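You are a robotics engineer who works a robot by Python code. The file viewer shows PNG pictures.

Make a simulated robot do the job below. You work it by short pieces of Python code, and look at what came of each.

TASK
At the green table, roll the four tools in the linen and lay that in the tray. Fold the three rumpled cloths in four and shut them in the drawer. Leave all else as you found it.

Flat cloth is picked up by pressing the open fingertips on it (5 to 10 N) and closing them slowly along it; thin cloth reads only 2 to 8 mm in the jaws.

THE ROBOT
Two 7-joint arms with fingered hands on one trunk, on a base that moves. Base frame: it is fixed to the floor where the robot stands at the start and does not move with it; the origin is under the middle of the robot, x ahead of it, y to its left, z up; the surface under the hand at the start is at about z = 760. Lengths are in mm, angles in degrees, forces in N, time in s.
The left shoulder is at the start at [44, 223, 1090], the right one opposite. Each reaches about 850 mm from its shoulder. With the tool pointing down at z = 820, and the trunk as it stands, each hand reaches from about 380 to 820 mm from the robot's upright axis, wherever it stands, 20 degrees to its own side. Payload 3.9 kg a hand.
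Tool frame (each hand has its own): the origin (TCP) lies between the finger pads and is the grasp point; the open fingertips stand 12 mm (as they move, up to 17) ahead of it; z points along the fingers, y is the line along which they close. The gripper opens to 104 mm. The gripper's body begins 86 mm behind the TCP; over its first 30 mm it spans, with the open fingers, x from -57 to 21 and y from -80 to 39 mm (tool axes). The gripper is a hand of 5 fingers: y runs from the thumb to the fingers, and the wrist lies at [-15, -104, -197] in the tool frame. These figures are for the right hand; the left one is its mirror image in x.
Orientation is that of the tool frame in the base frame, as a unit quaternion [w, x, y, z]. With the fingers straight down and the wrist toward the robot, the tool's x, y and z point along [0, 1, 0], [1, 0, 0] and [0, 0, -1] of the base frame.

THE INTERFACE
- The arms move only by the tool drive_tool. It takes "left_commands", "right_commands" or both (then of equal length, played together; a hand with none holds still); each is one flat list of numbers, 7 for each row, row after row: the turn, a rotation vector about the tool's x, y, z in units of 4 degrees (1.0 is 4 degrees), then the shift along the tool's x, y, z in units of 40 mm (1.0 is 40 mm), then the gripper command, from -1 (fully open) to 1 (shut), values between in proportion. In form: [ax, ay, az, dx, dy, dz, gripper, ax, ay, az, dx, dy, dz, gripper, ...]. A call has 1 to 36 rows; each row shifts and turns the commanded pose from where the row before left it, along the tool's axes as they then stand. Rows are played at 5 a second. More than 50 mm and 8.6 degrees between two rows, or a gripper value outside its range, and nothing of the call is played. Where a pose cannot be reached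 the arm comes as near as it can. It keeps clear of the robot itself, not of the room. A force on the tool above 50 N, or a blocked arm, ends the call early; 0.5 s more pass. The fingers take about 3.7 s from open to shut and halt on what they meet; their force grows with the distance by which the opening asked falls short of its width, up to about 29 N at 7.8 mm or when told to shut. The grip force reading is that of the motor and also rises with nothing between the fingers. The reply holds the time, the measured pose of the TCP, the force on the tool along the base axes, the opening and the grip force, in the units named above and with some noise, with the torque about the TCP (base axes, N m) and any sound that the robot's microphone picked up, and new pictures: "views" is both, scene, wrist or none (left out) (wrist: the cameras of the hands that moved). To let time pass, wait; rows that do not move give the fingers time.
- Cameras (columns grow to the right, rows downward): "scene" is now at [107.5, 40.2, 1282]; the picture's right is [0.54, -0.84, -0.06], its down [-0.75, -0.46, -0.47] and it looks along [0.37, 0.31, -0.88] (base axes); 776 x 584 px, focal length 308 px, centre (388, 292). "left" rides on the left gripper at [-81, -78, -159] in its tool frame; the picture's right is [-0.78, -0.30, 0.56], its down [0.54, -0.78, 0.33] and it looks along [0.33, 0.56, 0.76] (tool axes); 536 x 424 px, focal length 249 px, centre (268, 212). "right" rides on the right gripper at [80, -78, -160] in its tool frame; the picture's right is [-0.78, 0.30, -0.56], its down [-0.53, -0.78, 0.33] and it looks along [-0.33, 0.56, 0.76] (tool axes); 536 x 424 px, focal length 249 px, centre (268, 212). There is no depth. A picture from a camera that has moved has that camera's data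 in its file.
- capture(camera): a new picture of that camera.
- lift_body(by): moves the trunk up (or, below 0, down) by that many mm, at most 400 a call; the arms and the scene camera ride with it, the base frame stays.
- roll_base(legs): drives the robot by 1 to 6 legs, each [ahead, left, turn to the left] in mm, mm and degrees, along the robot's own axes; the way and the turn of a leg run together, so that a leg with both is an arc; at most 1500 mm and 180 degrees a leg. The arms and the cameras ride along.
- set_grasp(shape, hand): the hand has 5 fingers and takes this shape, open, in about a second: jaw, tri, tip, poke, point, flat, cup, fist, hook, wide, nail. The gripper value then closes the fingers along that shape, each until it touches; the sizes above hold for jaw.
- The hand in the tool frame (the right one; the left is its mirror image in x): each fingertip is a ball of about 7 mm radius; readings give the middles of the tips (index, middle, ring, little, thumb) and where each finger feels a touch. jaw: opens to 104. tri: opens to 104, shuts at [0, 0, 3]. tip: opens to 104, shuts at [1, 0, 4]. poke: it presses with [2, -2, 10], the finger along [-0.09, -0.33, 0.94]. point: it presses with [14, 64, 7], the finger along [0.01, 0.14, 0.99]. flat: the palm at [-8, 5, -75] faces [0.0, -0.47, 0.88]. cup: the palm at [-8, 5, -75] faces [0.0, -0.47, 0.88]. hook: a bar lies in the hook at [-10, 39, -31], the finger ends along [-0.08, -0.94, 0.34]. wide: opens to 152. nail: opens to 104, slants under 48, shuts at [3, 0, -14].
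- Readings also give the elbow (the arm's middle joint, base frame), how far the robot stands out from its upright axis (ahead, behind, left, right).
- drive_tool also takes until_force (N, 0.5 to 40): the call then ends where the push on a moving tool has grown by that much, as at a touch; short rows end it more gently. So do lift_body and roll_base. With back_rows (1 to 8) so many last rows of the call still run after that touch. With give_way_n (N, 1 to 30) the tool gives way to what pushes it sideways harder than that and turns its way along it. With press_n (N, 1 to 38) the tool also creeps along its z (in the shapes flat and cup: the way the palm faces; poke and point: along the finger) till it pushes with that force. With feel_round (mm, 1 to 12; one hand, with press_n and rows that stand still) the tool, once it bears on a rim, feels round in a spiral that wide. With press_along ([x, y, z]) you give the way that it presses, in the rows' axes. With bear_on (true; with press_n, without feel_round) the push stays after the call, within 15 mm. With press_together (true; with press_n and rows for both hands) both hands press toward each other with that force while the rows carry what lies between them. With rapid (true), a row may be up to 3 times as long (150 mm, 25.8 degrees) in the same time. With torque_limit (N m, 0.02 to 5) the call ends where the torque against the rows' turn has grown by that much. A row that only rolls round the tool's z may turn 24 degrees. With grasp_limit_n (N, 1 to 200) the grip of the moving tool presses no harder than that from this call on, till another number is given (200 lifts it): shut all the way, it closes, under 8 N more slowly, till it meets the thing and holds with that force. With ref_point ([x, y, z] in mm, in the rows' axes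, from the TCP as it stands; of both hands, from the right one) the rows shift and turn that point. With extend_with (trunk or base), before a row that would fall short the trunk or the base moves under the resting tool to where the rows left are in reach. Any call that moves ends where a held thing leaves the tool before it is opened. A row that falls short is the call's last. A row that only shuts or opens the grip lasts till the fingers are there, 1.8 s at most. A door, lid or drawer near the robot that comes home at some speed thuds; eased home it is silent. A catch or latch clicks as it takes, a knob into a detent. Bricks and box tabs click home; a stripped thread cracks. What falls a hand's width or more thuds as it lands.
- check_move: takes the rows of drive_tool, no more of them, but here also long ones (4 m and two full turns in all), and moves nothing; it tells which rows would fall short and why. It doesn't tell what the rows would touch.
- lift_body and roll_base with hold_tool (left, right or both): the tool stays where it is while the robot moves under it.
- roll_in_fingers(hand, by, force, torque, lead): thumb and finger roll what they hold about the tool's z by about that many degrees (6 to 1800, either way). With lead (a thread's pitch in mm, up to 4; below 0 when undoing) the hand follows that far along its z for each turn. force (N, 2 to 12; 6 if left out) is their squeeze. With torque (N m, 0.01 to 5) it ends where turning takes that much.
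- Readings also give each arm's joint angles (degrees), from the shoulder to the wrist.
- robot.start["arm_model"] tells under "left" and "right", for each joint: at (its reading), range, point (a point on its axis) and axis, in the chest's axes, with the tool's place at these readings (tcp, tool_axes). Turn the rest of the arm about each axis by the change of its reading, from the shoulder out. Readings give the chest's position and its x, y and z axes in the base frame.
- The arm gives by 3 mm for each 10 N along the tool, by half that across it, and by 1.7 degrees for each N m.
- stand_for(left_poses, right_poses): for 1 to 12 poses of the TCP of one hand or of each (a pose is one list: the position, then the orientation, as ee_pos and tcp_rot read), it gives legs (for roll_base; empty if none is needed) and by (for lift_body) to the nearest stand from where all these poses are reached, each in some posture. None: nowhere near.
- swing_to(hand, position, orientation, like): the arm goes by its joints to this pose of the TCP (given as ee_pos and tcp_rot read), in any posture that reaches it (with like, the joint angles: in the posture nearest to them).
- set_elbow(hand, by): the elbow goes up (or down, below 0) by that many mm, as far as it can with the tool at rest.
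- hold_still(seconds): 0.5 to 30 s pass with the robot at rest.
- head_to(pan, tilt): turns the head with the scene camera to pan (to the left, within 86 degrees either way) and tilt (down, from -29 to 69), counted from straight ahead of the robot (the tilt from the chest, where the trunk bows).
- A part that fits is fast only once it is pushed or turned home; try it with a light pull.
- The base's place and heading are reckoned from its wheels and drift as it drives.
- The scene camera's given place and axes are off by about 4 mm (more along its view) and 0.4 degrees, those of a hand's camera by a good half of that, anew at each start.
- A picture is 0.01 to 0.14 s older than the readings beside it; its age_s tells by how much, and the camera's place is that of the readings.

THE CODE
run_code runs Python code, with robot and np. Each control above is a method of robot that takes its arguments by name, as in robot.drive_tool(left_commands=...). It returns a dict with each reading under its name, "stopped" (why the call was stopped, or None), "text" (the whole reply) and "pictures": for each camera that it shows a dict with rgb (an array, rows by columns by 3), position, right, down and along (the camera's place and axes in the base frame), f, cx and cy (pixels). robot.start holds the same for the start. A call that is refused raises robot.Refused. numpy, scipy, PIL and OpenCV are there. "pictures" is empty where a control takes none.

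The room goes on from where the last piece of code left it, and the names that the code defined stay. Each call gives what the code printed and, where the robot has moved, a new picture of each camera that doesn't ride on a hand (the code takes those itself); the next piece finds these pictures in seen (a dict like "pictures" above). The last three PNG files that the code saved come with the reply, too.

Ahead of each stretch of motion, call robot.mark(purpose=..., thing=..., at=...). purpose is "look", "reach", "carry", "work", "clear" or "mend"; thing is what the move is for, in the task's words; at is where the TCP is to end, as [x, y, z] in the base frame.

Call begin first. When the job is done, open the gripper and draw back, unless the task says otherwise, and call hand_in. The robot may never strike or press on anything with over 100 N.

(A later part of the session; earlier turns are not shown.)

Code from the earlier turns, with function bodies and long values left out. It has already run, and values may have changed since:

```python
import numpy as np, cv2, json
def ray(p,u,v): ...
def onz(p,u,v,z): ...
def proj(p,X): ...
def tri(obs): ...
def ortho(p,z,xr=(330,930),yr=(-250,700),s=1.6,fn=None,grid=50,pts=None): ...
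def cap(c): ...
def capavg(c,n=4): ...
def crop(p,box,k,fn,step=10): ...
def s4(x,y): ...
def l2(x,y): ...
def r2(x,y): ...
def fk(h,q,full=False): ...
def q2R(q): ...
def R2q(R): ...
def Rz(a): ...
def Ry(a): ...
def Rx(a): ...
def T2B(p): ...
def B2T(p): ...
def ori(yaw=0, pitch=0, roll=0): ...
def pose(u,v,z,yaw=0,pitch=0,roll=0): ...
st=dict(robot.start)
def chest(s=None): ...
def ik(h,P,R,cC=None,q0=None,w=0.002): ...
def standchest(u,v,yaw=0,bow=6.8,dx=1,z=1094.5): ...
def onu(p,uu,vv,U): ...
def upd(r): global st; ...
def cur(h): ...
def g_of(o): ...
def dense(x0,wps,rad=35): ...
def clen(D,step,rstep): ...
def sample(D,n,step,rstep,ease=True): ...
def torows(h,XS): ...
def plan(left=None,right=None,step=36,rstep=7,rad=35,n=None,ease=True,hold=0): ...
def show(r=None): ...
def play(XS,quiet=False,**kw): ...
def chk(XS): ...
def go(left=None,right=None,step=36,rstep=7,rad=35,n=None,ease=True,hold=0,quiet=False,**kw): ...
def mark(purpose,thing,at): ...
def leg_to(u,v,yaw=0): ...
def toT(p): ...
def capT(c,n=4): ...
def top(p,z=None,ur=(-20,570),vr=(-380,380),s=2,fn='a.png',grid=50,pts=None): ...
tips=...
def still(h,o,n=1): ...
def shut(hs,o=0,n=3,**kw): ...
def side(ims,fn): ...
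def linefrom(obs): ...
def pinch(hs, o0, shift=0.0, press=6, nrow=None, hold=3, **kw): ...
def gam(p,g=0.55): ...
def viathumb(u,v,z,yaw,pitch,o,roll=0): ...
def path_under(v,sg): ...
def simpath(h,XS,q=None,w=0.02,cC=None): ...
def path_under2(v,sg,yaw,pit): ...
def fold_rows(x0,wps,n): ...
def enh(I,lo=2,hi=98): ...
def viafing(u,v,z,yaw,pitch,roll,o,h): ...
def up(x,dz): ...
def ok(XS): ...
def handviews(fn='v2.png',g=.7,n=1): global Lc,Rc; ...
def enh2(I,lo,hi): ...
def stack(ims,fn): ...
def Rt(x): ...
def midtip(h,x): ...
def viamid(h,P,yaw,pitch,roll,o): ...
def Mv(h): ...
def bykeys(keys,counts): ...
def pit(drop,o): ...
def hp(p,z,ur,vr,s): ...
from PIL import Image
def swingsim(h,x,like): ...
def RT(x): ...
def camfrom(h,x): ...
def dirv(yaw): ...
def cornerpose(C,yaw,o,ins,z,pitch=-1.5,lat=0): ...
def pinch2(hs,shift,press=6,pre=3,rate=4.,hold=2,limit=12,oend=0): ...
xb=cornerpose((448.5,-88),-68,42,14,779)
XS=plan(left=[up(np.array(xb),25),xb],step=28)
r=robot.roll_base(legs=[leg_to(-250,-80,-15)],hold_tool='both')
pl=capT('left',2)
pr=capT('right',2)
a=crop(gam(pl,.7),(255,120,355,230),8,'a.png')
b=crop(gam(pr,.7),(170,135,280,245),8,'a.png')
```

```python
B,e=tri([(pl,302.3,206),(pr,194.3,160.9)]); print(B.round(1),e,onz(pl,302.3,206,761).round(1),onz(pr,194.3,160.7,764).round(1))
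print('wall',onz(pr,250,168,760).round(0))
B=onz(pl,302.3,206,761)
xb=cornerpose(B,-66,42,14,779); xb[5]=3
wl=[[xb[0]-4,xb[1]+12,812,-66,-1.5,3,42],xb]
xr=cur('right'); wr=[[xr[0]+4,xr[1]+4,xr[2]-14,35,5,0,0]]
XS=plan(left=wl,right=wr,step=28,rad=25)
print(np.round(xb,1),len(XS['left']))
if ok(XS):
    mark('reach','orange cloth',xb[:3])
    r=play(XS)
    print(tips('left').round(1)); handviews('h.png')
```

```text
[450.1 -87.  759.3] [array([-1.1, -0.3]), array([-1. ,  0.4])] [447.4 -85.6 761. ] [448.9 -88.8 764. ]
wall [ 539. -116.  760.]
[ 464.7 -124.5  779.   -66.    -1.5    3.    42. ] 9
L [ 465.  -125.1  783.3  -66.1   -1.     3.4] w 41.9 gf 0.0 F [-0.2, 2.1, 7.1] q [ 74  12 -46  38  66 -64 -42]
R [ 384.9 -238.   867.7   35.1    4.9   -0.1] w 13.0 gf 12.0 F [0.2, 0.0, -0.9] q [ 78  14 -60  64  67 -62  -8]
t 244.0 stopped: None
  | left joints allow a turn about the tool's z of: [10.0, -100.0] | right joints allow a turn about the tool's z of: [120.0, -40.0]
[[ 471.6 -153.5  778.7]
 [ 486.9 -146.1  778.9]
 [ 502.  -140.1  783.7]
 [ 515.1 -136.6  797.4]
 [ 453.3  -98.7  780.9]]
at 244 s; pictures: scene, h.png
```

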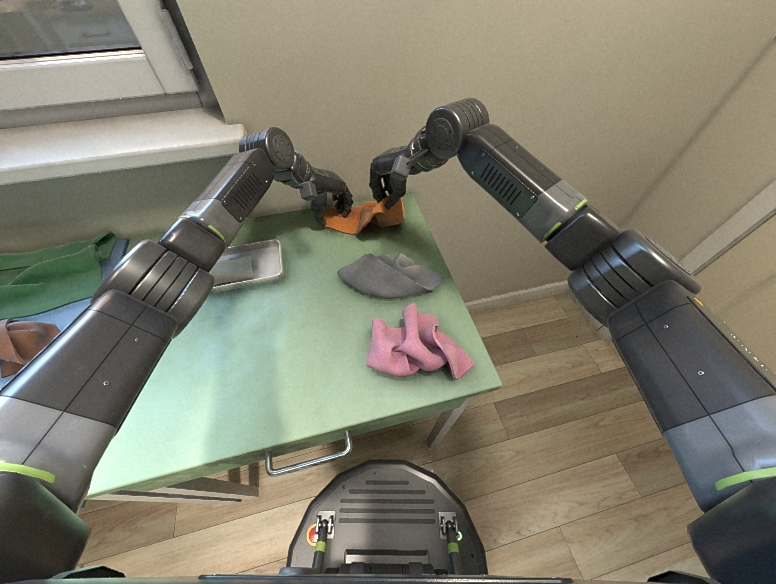

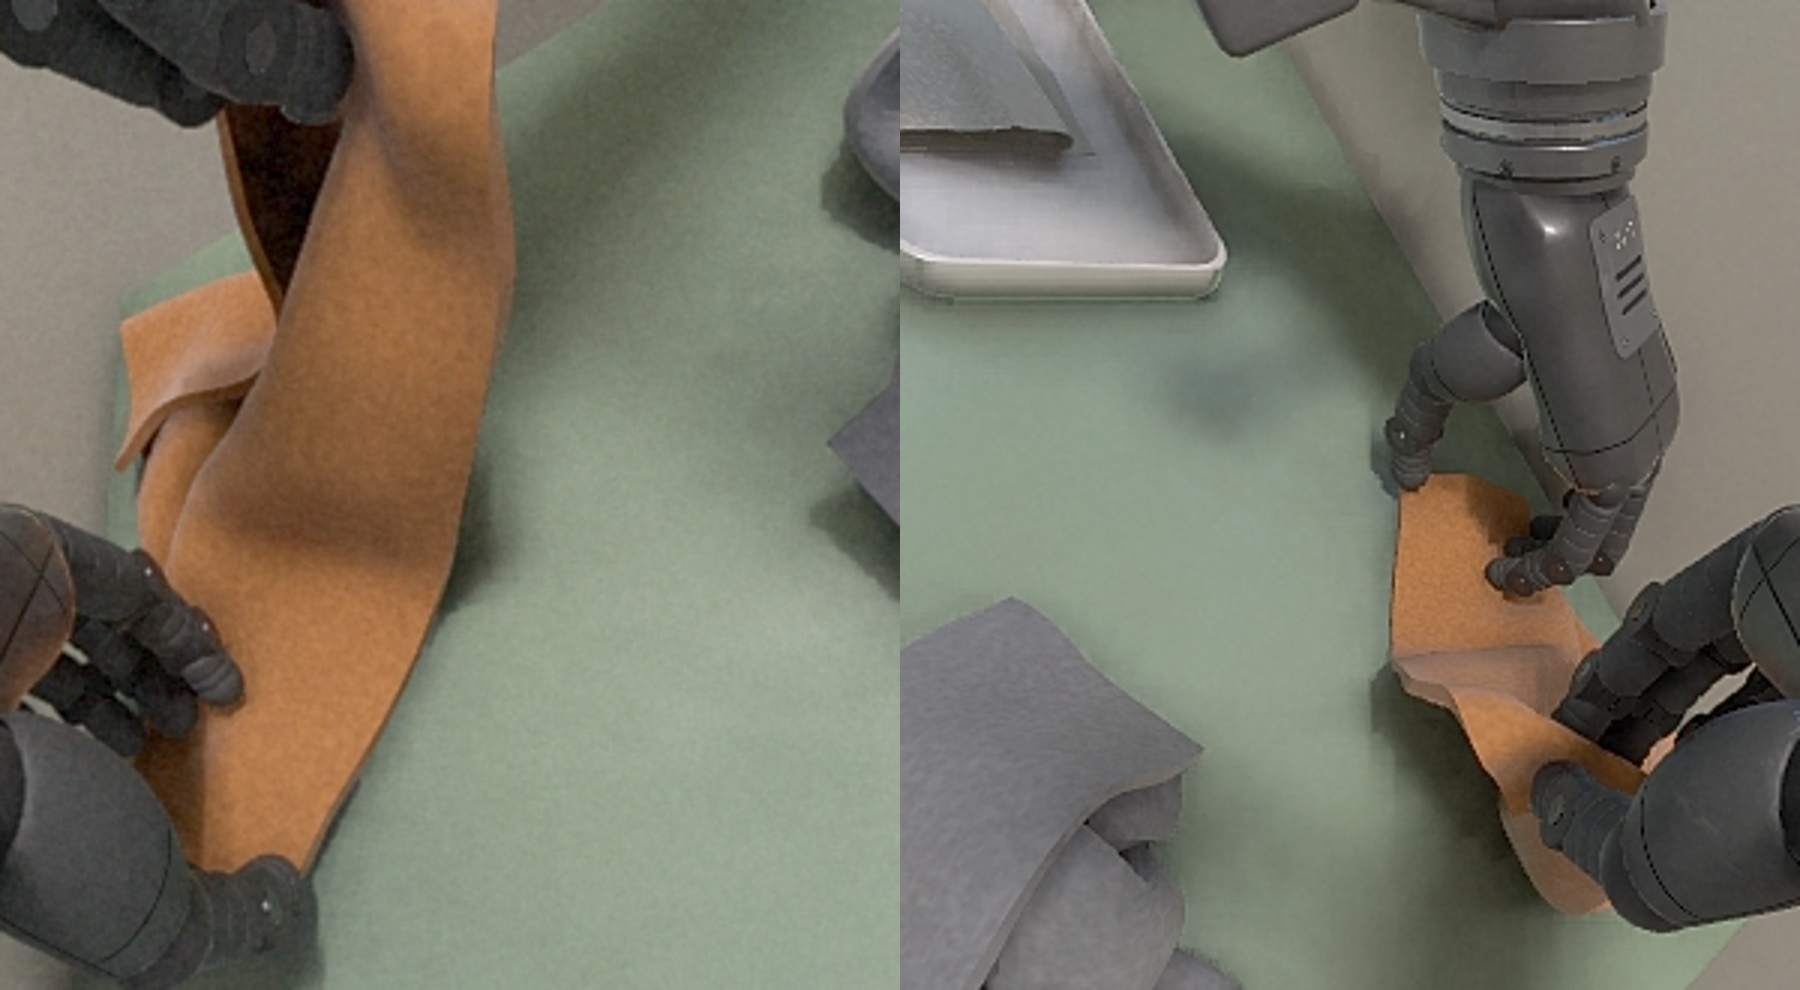

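```python
pl=capT('left',4); pr=capT('right',4)
print([onz(pl,x/3+200,y/3,762).round(0).tolist() for x,y in [(305,870),(360,775),(420,660),(447,585)]])
print([onz(pr,(x-900)/3+36,y/3,764).round(0).tolist() for x,y in [(1400,492),(1394,570),(1393,650),(1432,475),(1465,475)]])
a=top(gam(pr,.7),764,(400,540),(-230,-60),6,'a.png',grid=10); b=top(gam(pl,.7),764,(400,540),(-230,-60),6,'b.png',grid=10)
```

```text
[[452.0, -102.0, 762.0], [435.0, -125.0, 762.0], [417.0, -153.0, 762.0], [408.0, -171.0, 762.0]]
[[455.0, -101.0, 764.0], [433.0, -134.0, 764.0], [415.0, -166.0, 764.0], [475.0, -96.0, 764.0], [493.0, -99.0, 764.0]]
at 244 s; pictures: a.png, b.png
```

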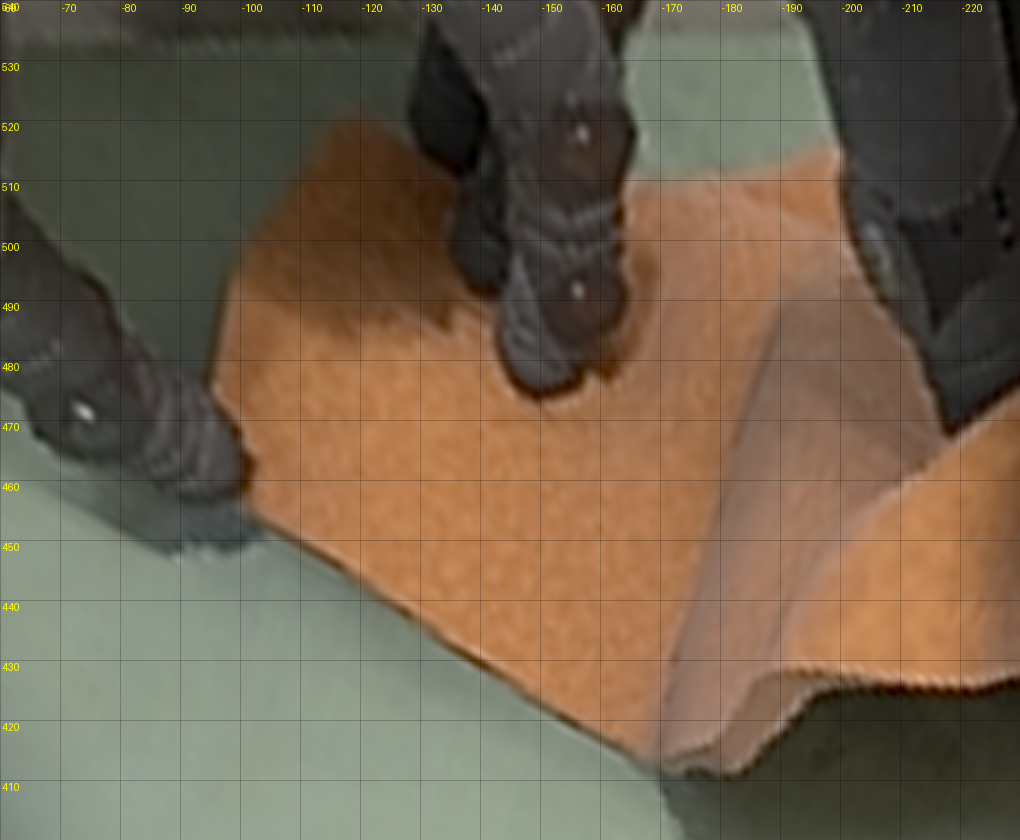

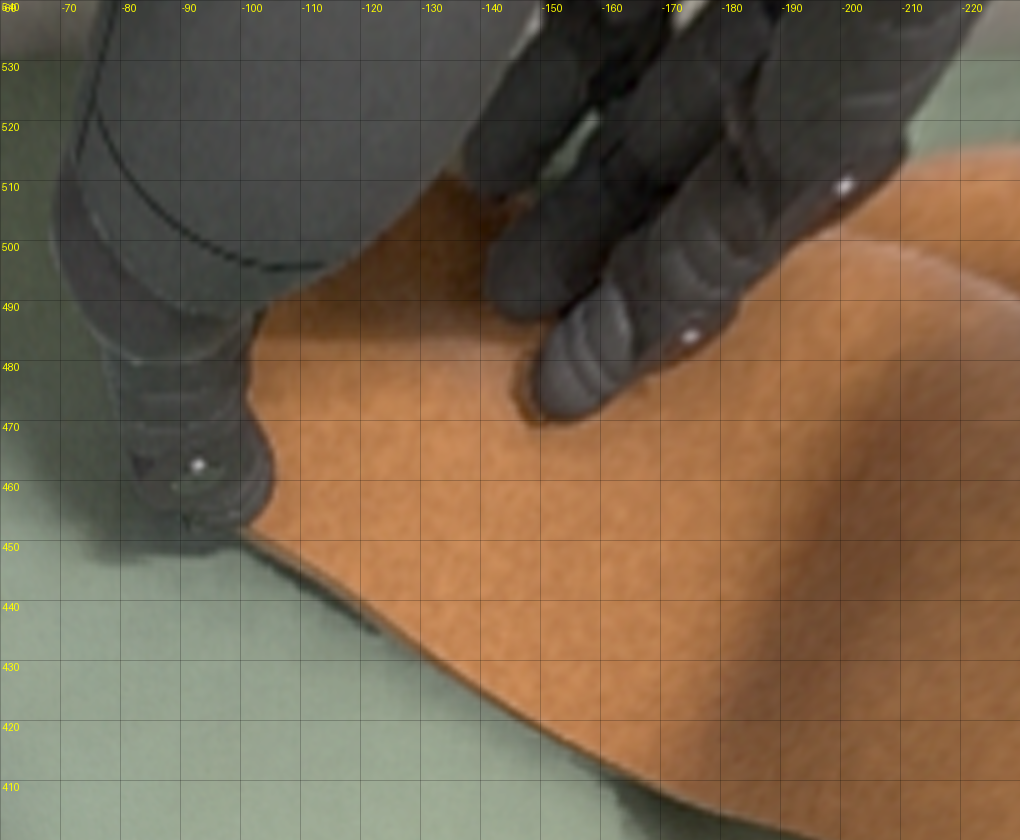

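```python
xb=viathumb(457,-108,775,-90,-1.5,42,11); print(np.round(xb,1))
x0=cur('left')
wl=[[x0[0]-2,x0[1]-1,x0[2]+6,-69,-1.5,5,42],up(np.array(xb),8),xb]
XS=plan(left=wl,step=14,rstep=6,rad=8)
print(len(XS['left']),simpath('left',XS['left'])[-1])
if ok(XS):
    mark('reach','orange cloth',xb[:3])
    r=play(XS)
    print(tips('left').round(1)); handviews('h.png')
```

```text
[ 456.5 -136.6  777.   -90.    -1.5   11.    42. ]
7 (array([ 76,   9, -44,  31,  73, -67, -73]), np.float64(0.0))
L [ 457.8 -138.6  781.4  -89.8   -0.9   11.1] w 41.0 gf 0.0 F [1.5, 1.1, 13.5] q [ 76   9 -44  31  73 -68 -73]
R [ 384.8 -238.2  867.5   35.1    4.9   -0.1] w 13.0 gf 12.4 F [0.1, -0.1, -0.8] q [ 78  14 -60  64  67 -62  -8]
t 246.2 stopped: None
  | left joints allow a turn about the tool's z of: [0.0, -130.0]
[[ 452.2 -165.2  776. ]
 [ 469.7 -165.5  779. ]
 [ 485.4 -167.3  785.5]
 [ 496.8 -169.3  800.9]
 [ 458.1 -109.8  779. ]]
at 246 s; pictures: scene, h.png
```

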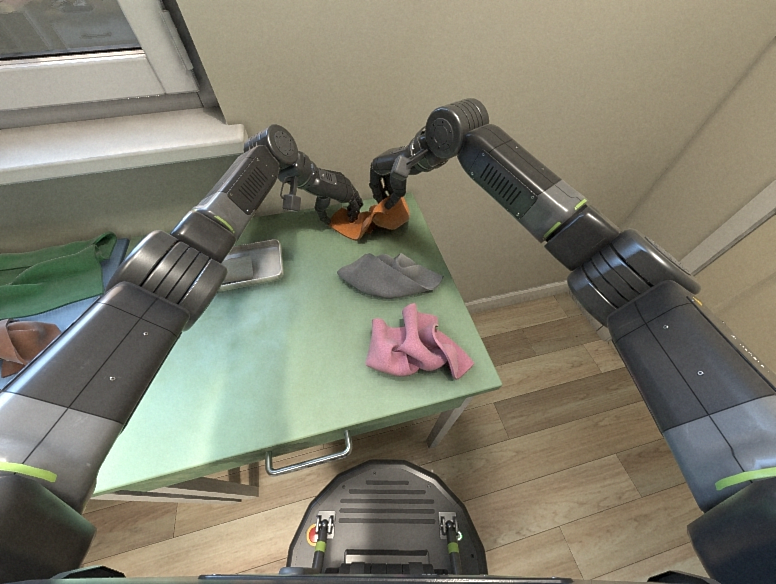

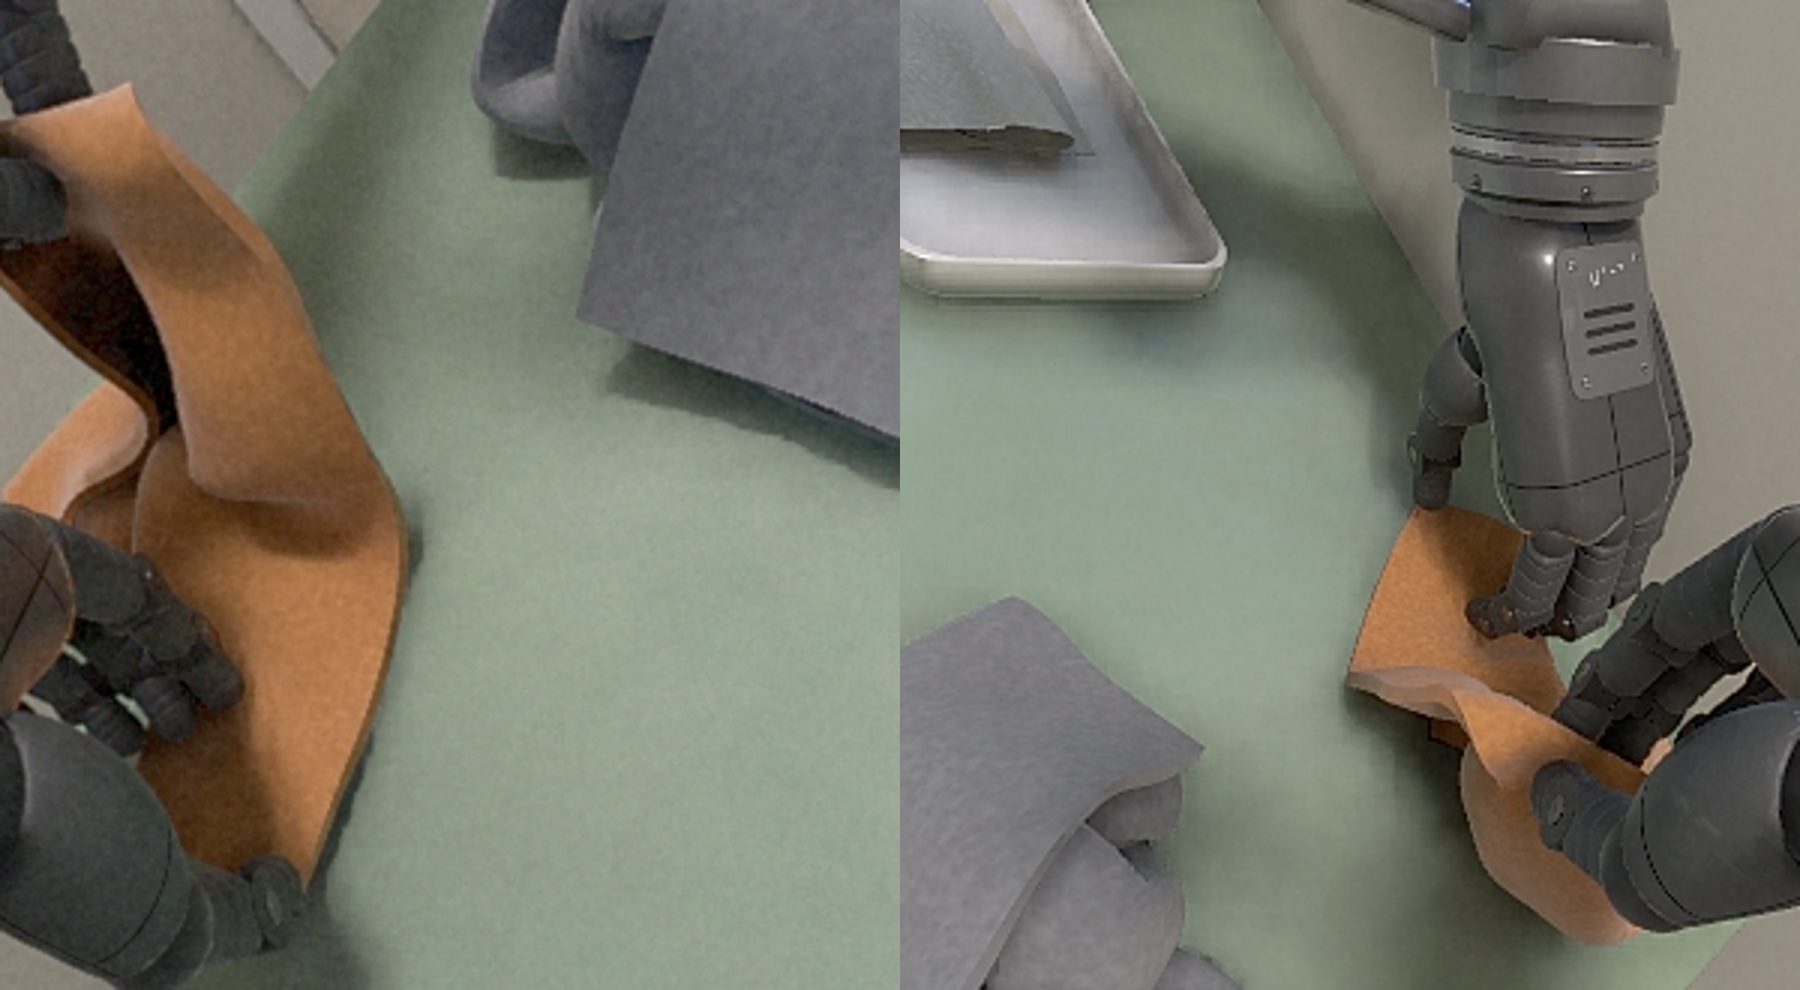

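```python
x0=cur('left')
wl=[[x0[0]-2,x0[1]+2,x0[2]+24,-90,-1.5,11,42]]
XS=plan(left=wl,step=14)
mark('mend','orange cloth',wl[0][:3])
r=play(XS)
pl=capT('left',4); pr=capT('right',4)
a=crop(gam(pl,.7),(200,100,400,330),4,'a.png'); b=crop(gam(pr,.7),(160,140,290,280),7,'b.png'); side([a,b],'c.png')
top(gam(pr,.7),764,(370,540),(-230,-60),5,'a.png',grid=10); top(gam(pl,.7),764,(370,540),(-230,-60),5,'b.png',grid=10)
side([Image.open('a.png'),Image.open('b.png')],'a.png')
Image.open('c.png').save('b.png')
```

```text
L [ 454.4 -136.1  797.3  -89.8   -2.3   10.2] w 42.4 gf 0.1 F [-0.4, 0.0, 0.1] q [ 77  10 -44  35  72 -71 -69]
R [ 385.3 -238.3  867.7   35.1    4.9   -0.1] w 13.0 gf 12.2 F [0.0, 0.1, -1.0] q [ 78  14 -60  64  67 -62  -8]
t 247.8 stopped: None
  | left joints allow a turn about the tool's z of: [0.0, -130.0]
at 248 s; pictures: scene, c.png, a.png, b.png
```

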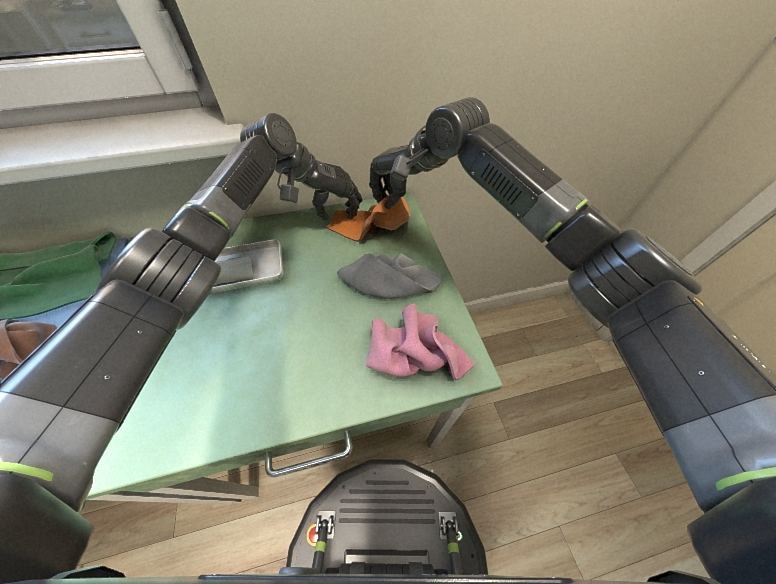

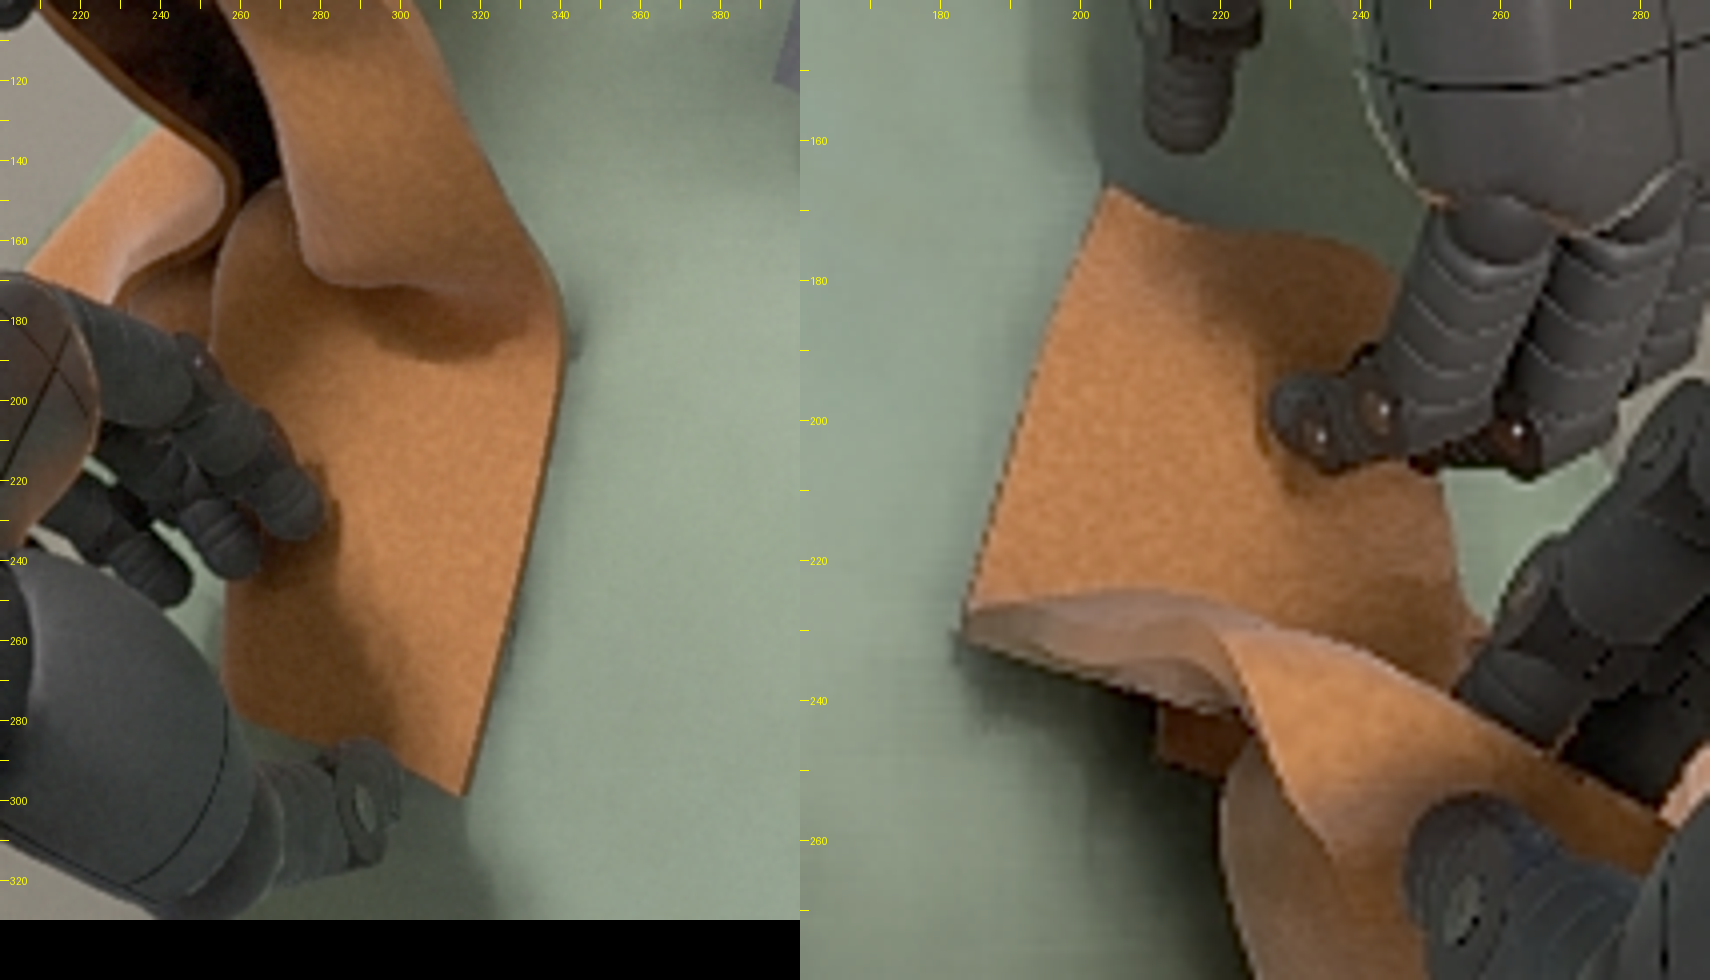

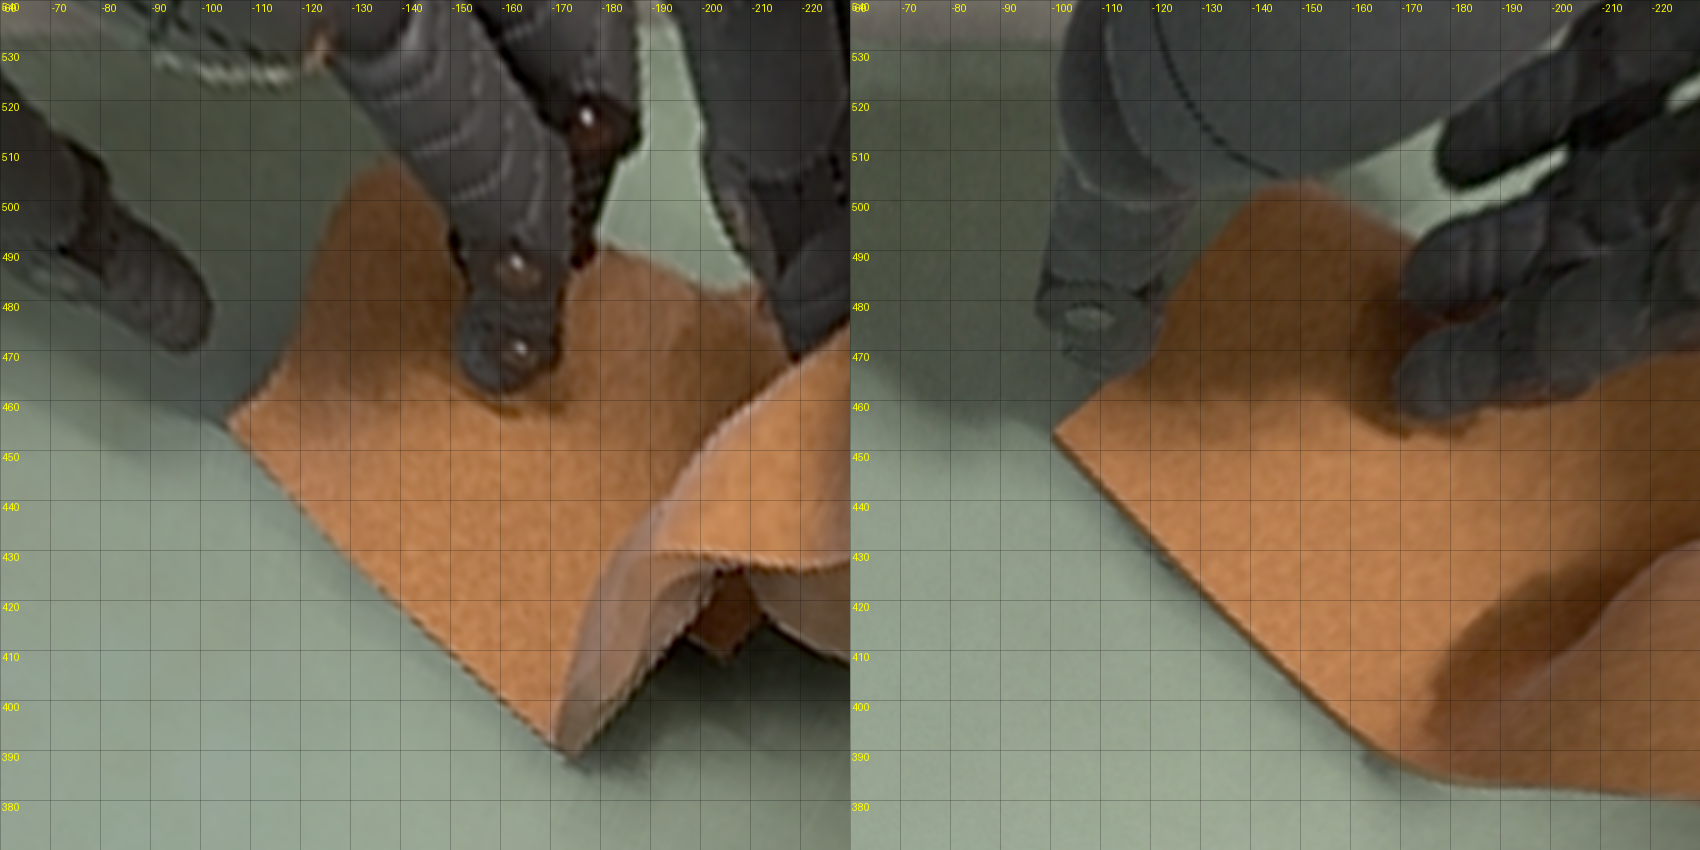

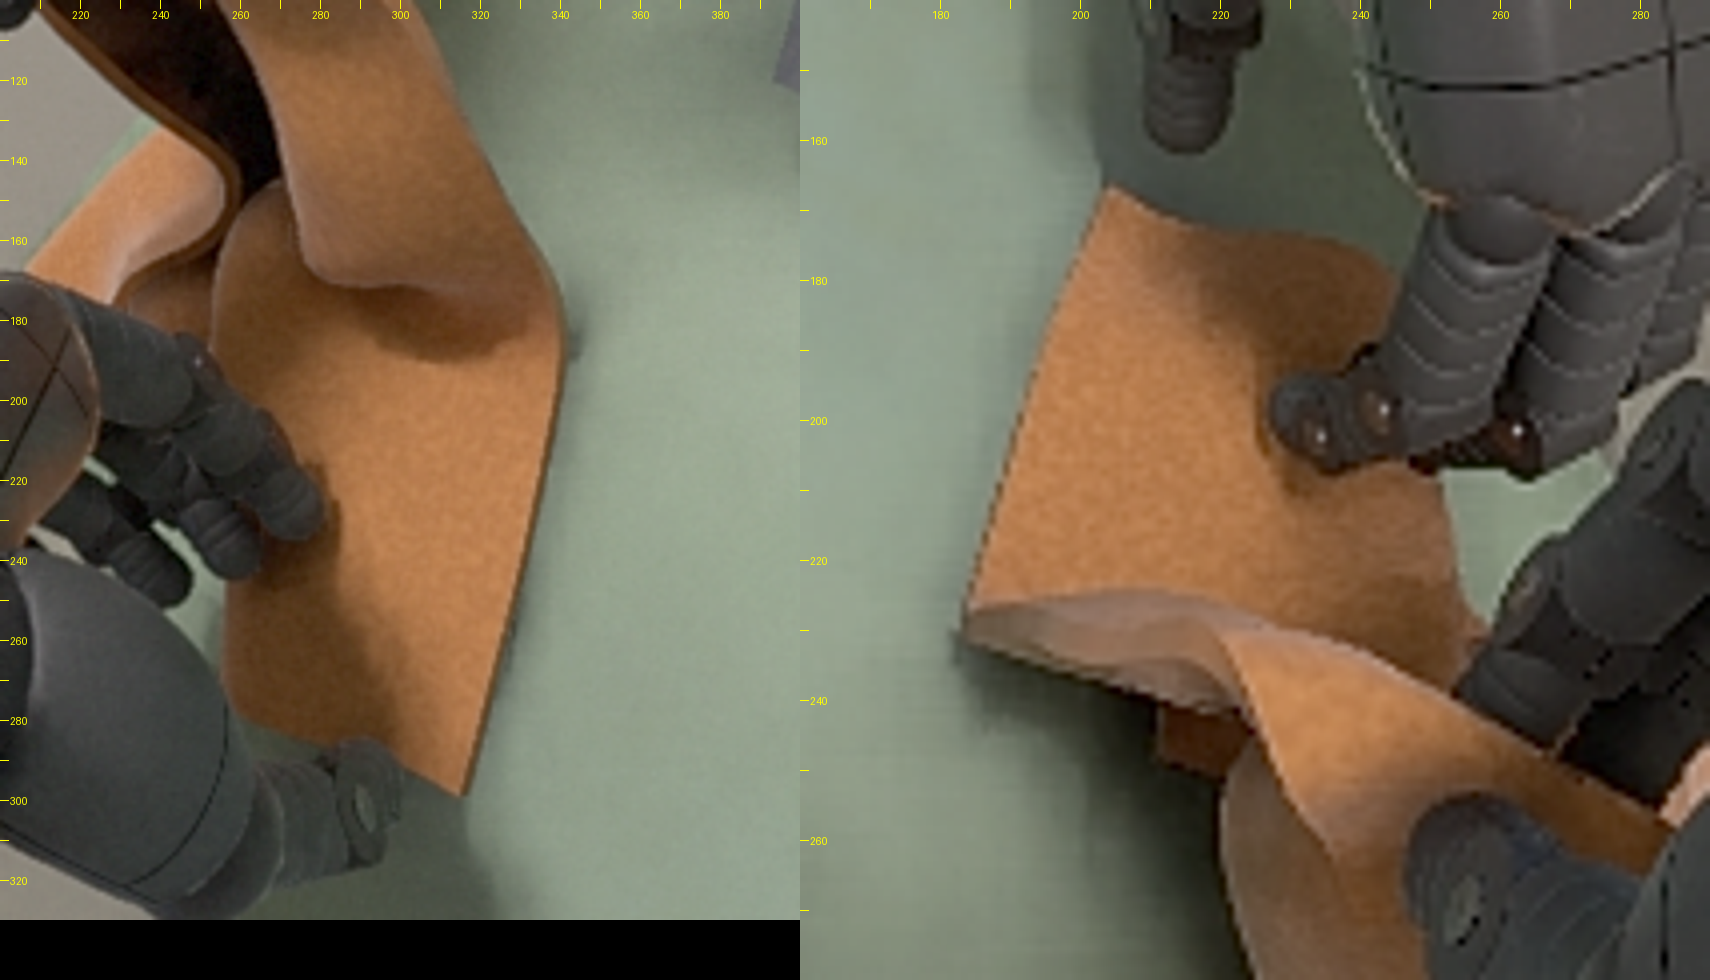

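```python
xb=viathumb(451,-124,775,-100,3,38,11); print(np.round(xb,1))
x0=cur('left')
wl=[[x0[0]-3,x0[1]-2,x0[2]+8,-93,0,11,40],up(np.array(xb),22),xb]
XS=plan(left=wl,step=12,rstep=6,rad=8)
print(len(XS['left']),simpath('left',XS['left'])[-1])
if ok(XS):
    mark('reach','orange cloth',xb[:3])
    r=play(XS)
    print(tips('left').round(1)); handviews('h.png')
```

```text
[ 445.9 -149.8  779.1 -100.     3.    11.    38. ]
6 (array([ 78,   6, -40,  22,  78, -72, -88]), np.float64(0.0))
L [ 446.5 -151.2  780.9 -100.3    3.2   11.2] w 38.3 gf 0.1 F [-0.4, 0.4, 4.2] q [ 78   6 -40  21  78 -72 -89]
R [ 384.9 -238.5  867.8   35.1    4.9   -0.1] w 13.0 gf 12.4 F [-0.1, 0.1, -0.8] q [ 78  14 -60  64  67 -62  -8]
t 249.3 stopped: None
  | left joints allow a turn about the tool's z of: [0.0, -140.0]
[[ 436.6 -176.4  777.3]
 [ 452.9 -178.9  781.4]
 [ 468.5 -182.   786.6]
 [ 479.6 -184.9  802.4]
 [ 451.8 -125.1  776.3]]
at 249 s; pictures: scene, h.png
```

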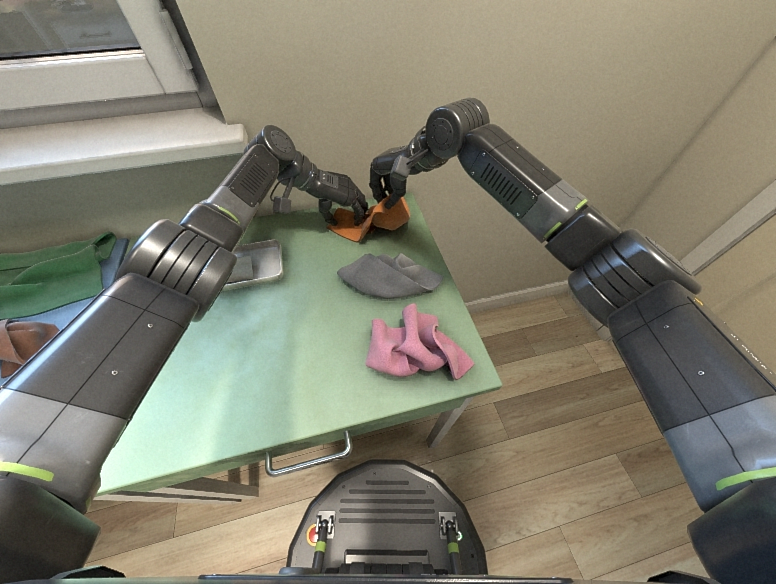

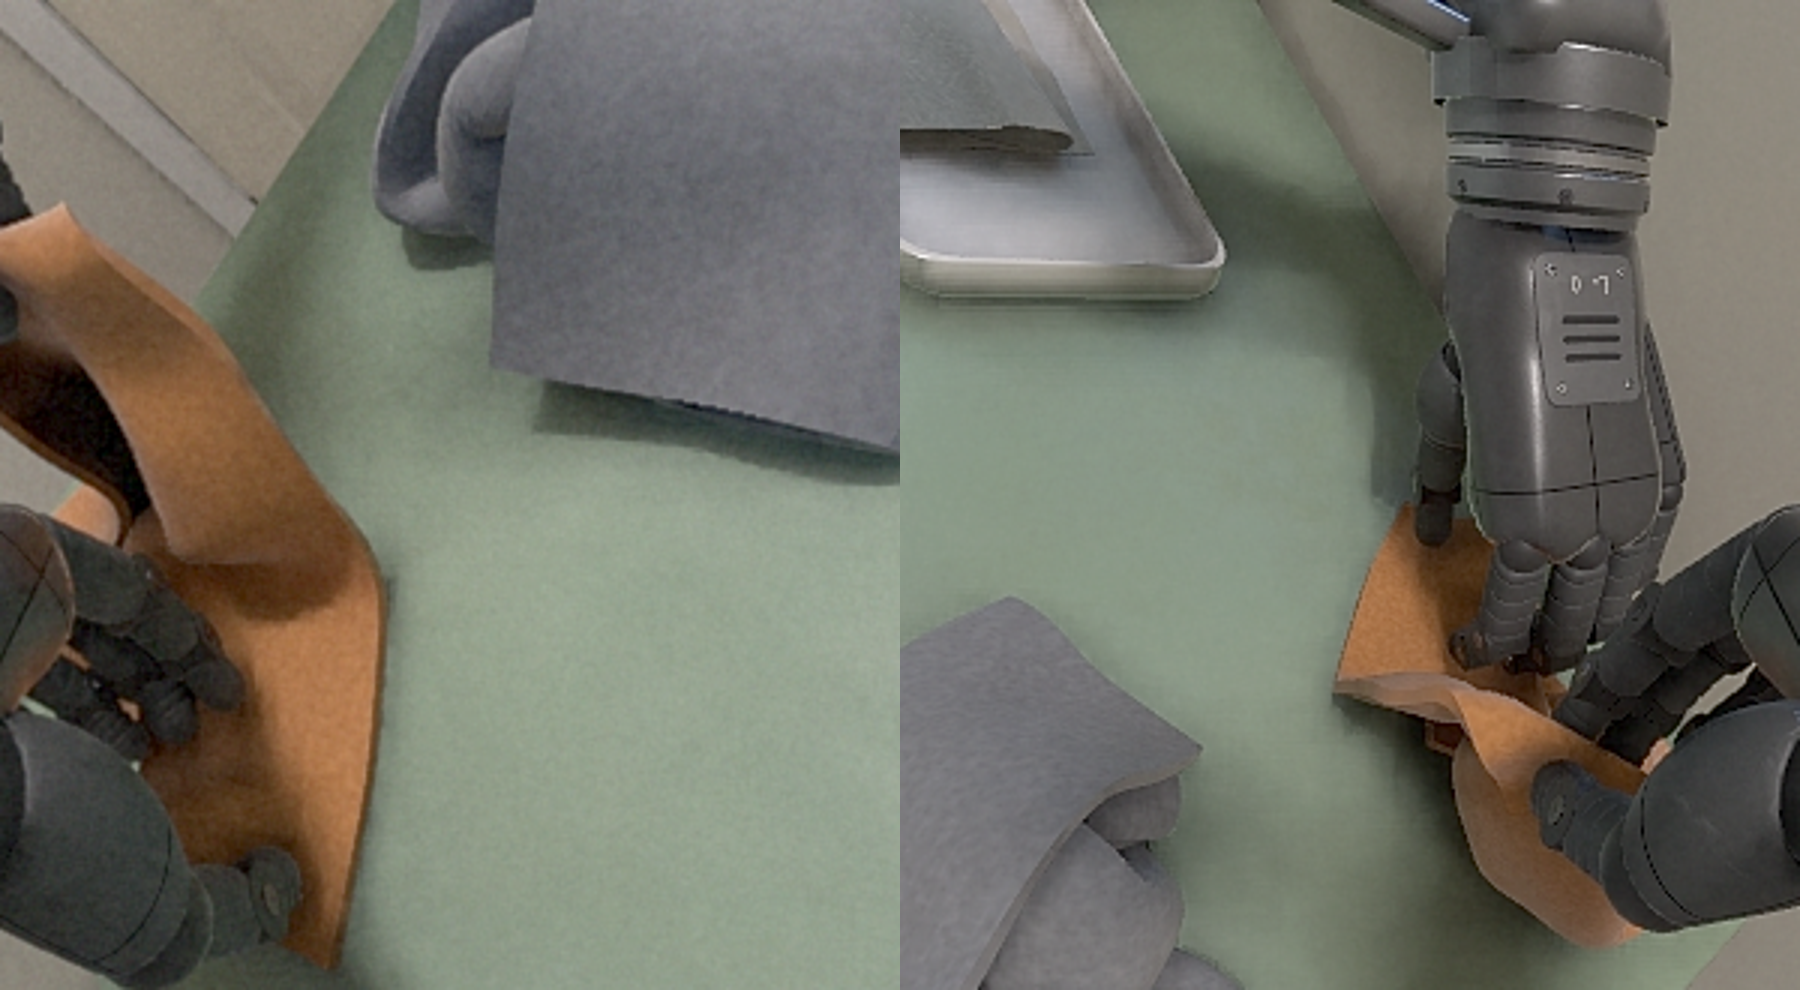

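```python
T=tips('left'); Fp=(T[0]+T[1])/2
rows=[]
os_=[38,38,38]+list(np.linspace(38,8,9)[1:])+[3,0,0,0]
for i,o in enumerate(os_):
    d=max(o,10)+15; p=min(13,np.degrees(np.arcsin(7./d)))
    if i==0: p=6
    x=viafing(Fp[0],Fp[1],777.3,-100,p,11,max(o,10),'left'); x[6]=o; rows.append(x)
XS={'left':np.array(rows)}
if ok(XS):
    mark('reach','orange cloth',rows[-1][:3])
    r=play(XS,grasp_limit_n=12)
    print(tips('left').round(1)); handviews('h.png')
```

```text
L [ 444.3 -163.7  777.7 -100.2   12.7   11.1] w 10.3 gf 12.7 F [-0.3, 1.3, 5.3] q [ 79   4 -33  13  84 -71 -98]
R [ 384.9 -237.9  867.6   35.1    4.9   -0.1] w 13.0 gf 12.5 F [0.2, 0.1, -1.0] q [ 78  14 -60  64  67 -62  -8]
t 253.0 stopped: None
  | left joints allow a turn about the tool's z of: [0.0, -150.0]
[[ 436.5 -174.   775.4]
 [ 453.7 -176.1  778.8]
 [ 470.6 -174.3  783.9]
 [ 483.1 -173.7  798.7]
 [ 444.6 -157.4  774.8]]
at 253 s; pictures: scene, h.png
```

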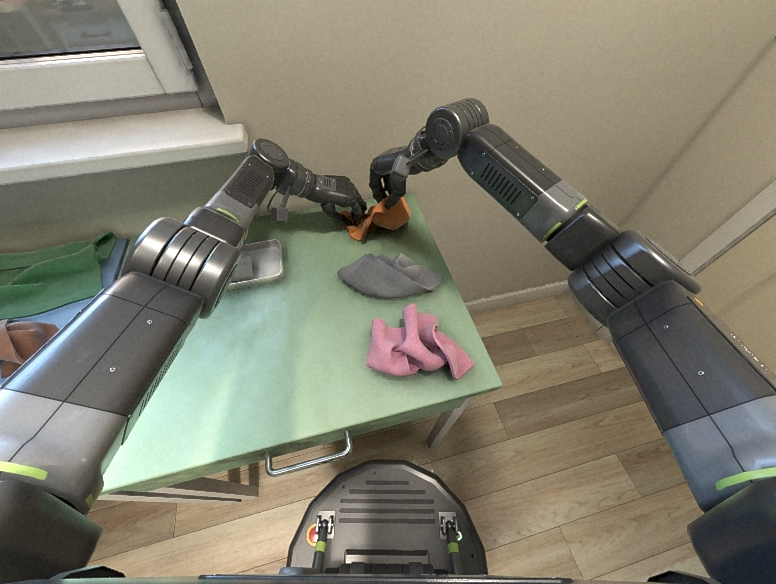

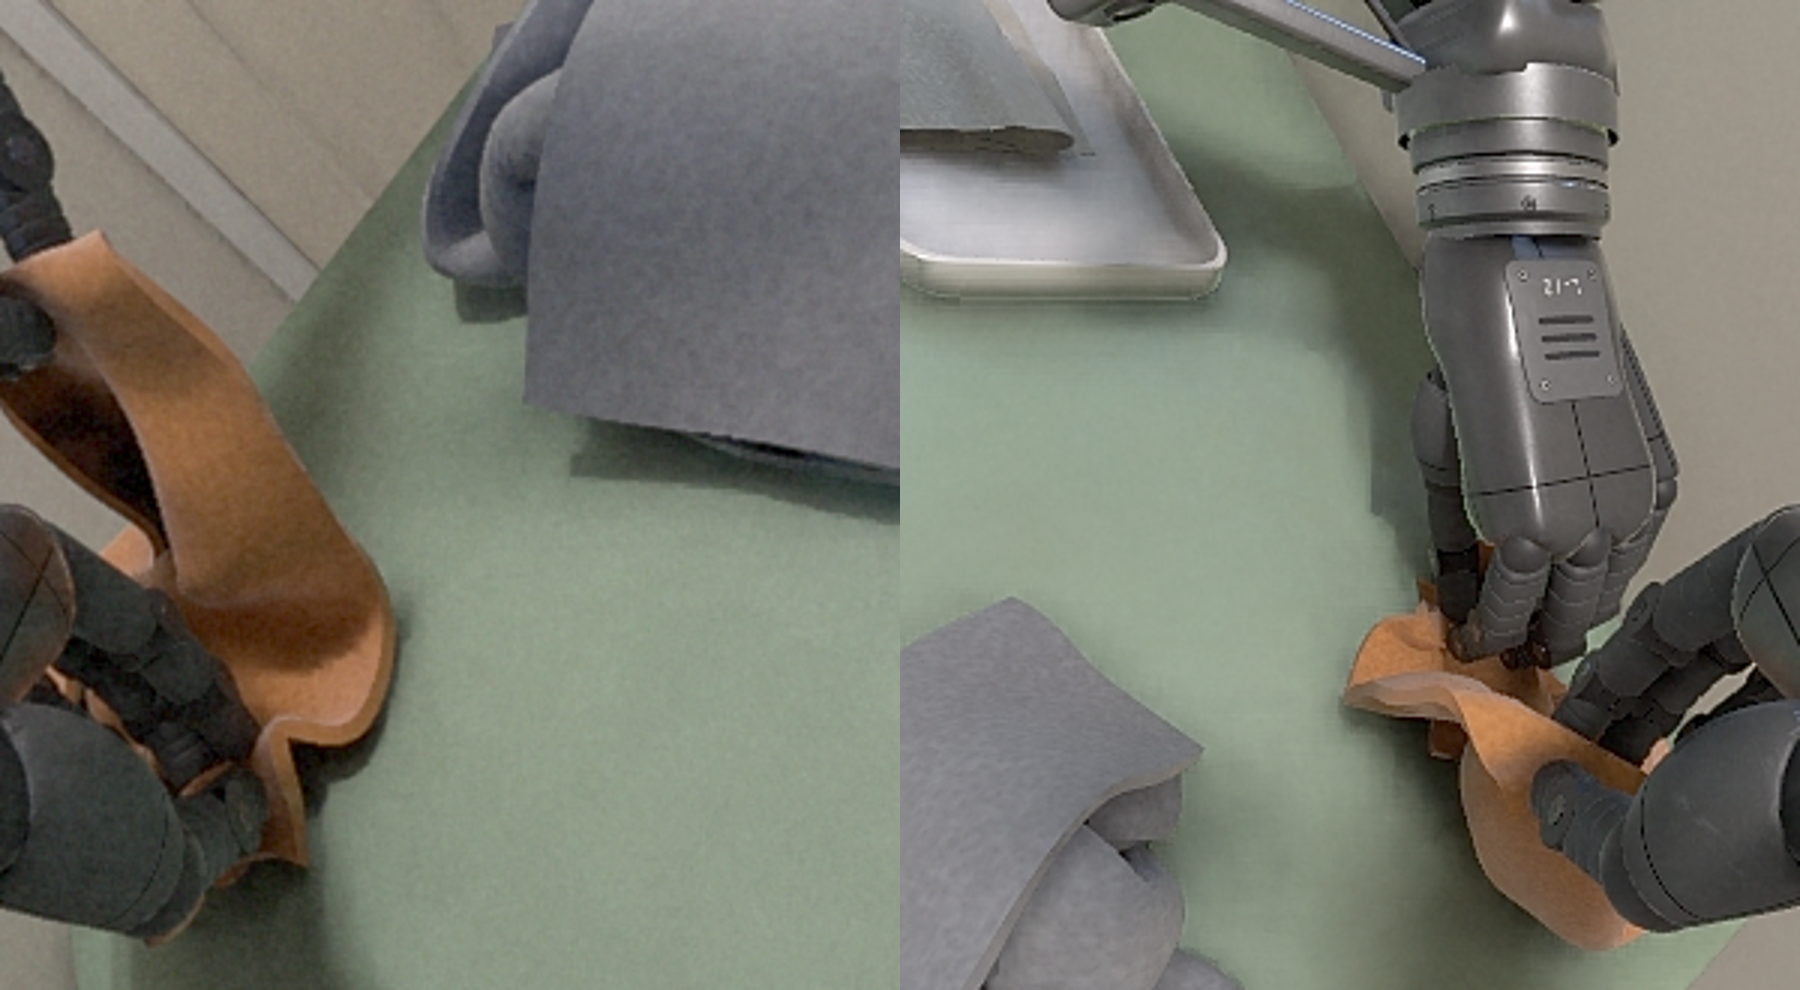

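```python
wl=[[440,-150,815,-92,10,9,0],[425,-95,910,-65,12,4,0],[400,-50,1000,-50,20,0,0],[385,-40,1075,-45,25,0,0]]
wr=[[388,-243,880,35,5,0,0],[400,-250,935,38,10,0,0],[398,-228,1005,42,20,0,0],[385,-222,1075,45,25,0,0]]
XS=plan(left=wl,right=wr,step=26,rad=30)
print(len(XS['left']),np.linalg.norm(XS['left'][:,:3]-XS['right'][:,:3],axis=1).round())
print(simpath('left',XS['left'])[-1],simpath('right',XS['right'])[-1])
if ok(XS):
    mark('work','orange cloth',wl[-1][:3])
    r=play(XS)
    ps=capT('scene',3)
    crop(gam(ps,.8),(200,20,480,300),4,'a.png'); handviews('h.png')
```

```text
15 [131. 132. 136. 142. 149. 154. 158. 162. 166. 172. 176. 179. 180. 181. 182.]
(array([ 70,  36, -23,  99,  60, -78,   5]), np.float64(0.0)) (array([ 88,  15, -47,  67,  81, -63, -18]), np.float64(0.0))
L [ 383.8  -39.4 1073.   -44.6   24.6   -0.4] w 7.6 gf 11.9 F [-0.4, -1.6, 0.0] q [ 72  40 -27 100  62 -75   8]
R [ 385.3 -221.9 1075.2   44.8   24.9    0.2] w 8.4 gf 11.4 F [0.4, 1.9, -0.7] q [ 88  15 -46  67  81 -64 -18]
t 256.4 stopped: None
  | left joints allow a turn about the tool's z of: [160.0, -170.0] | right joints allow a turn about the tool's z of: [140.0, -40.0]
at 259 s; pictures: scene, a.png, h.png
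```

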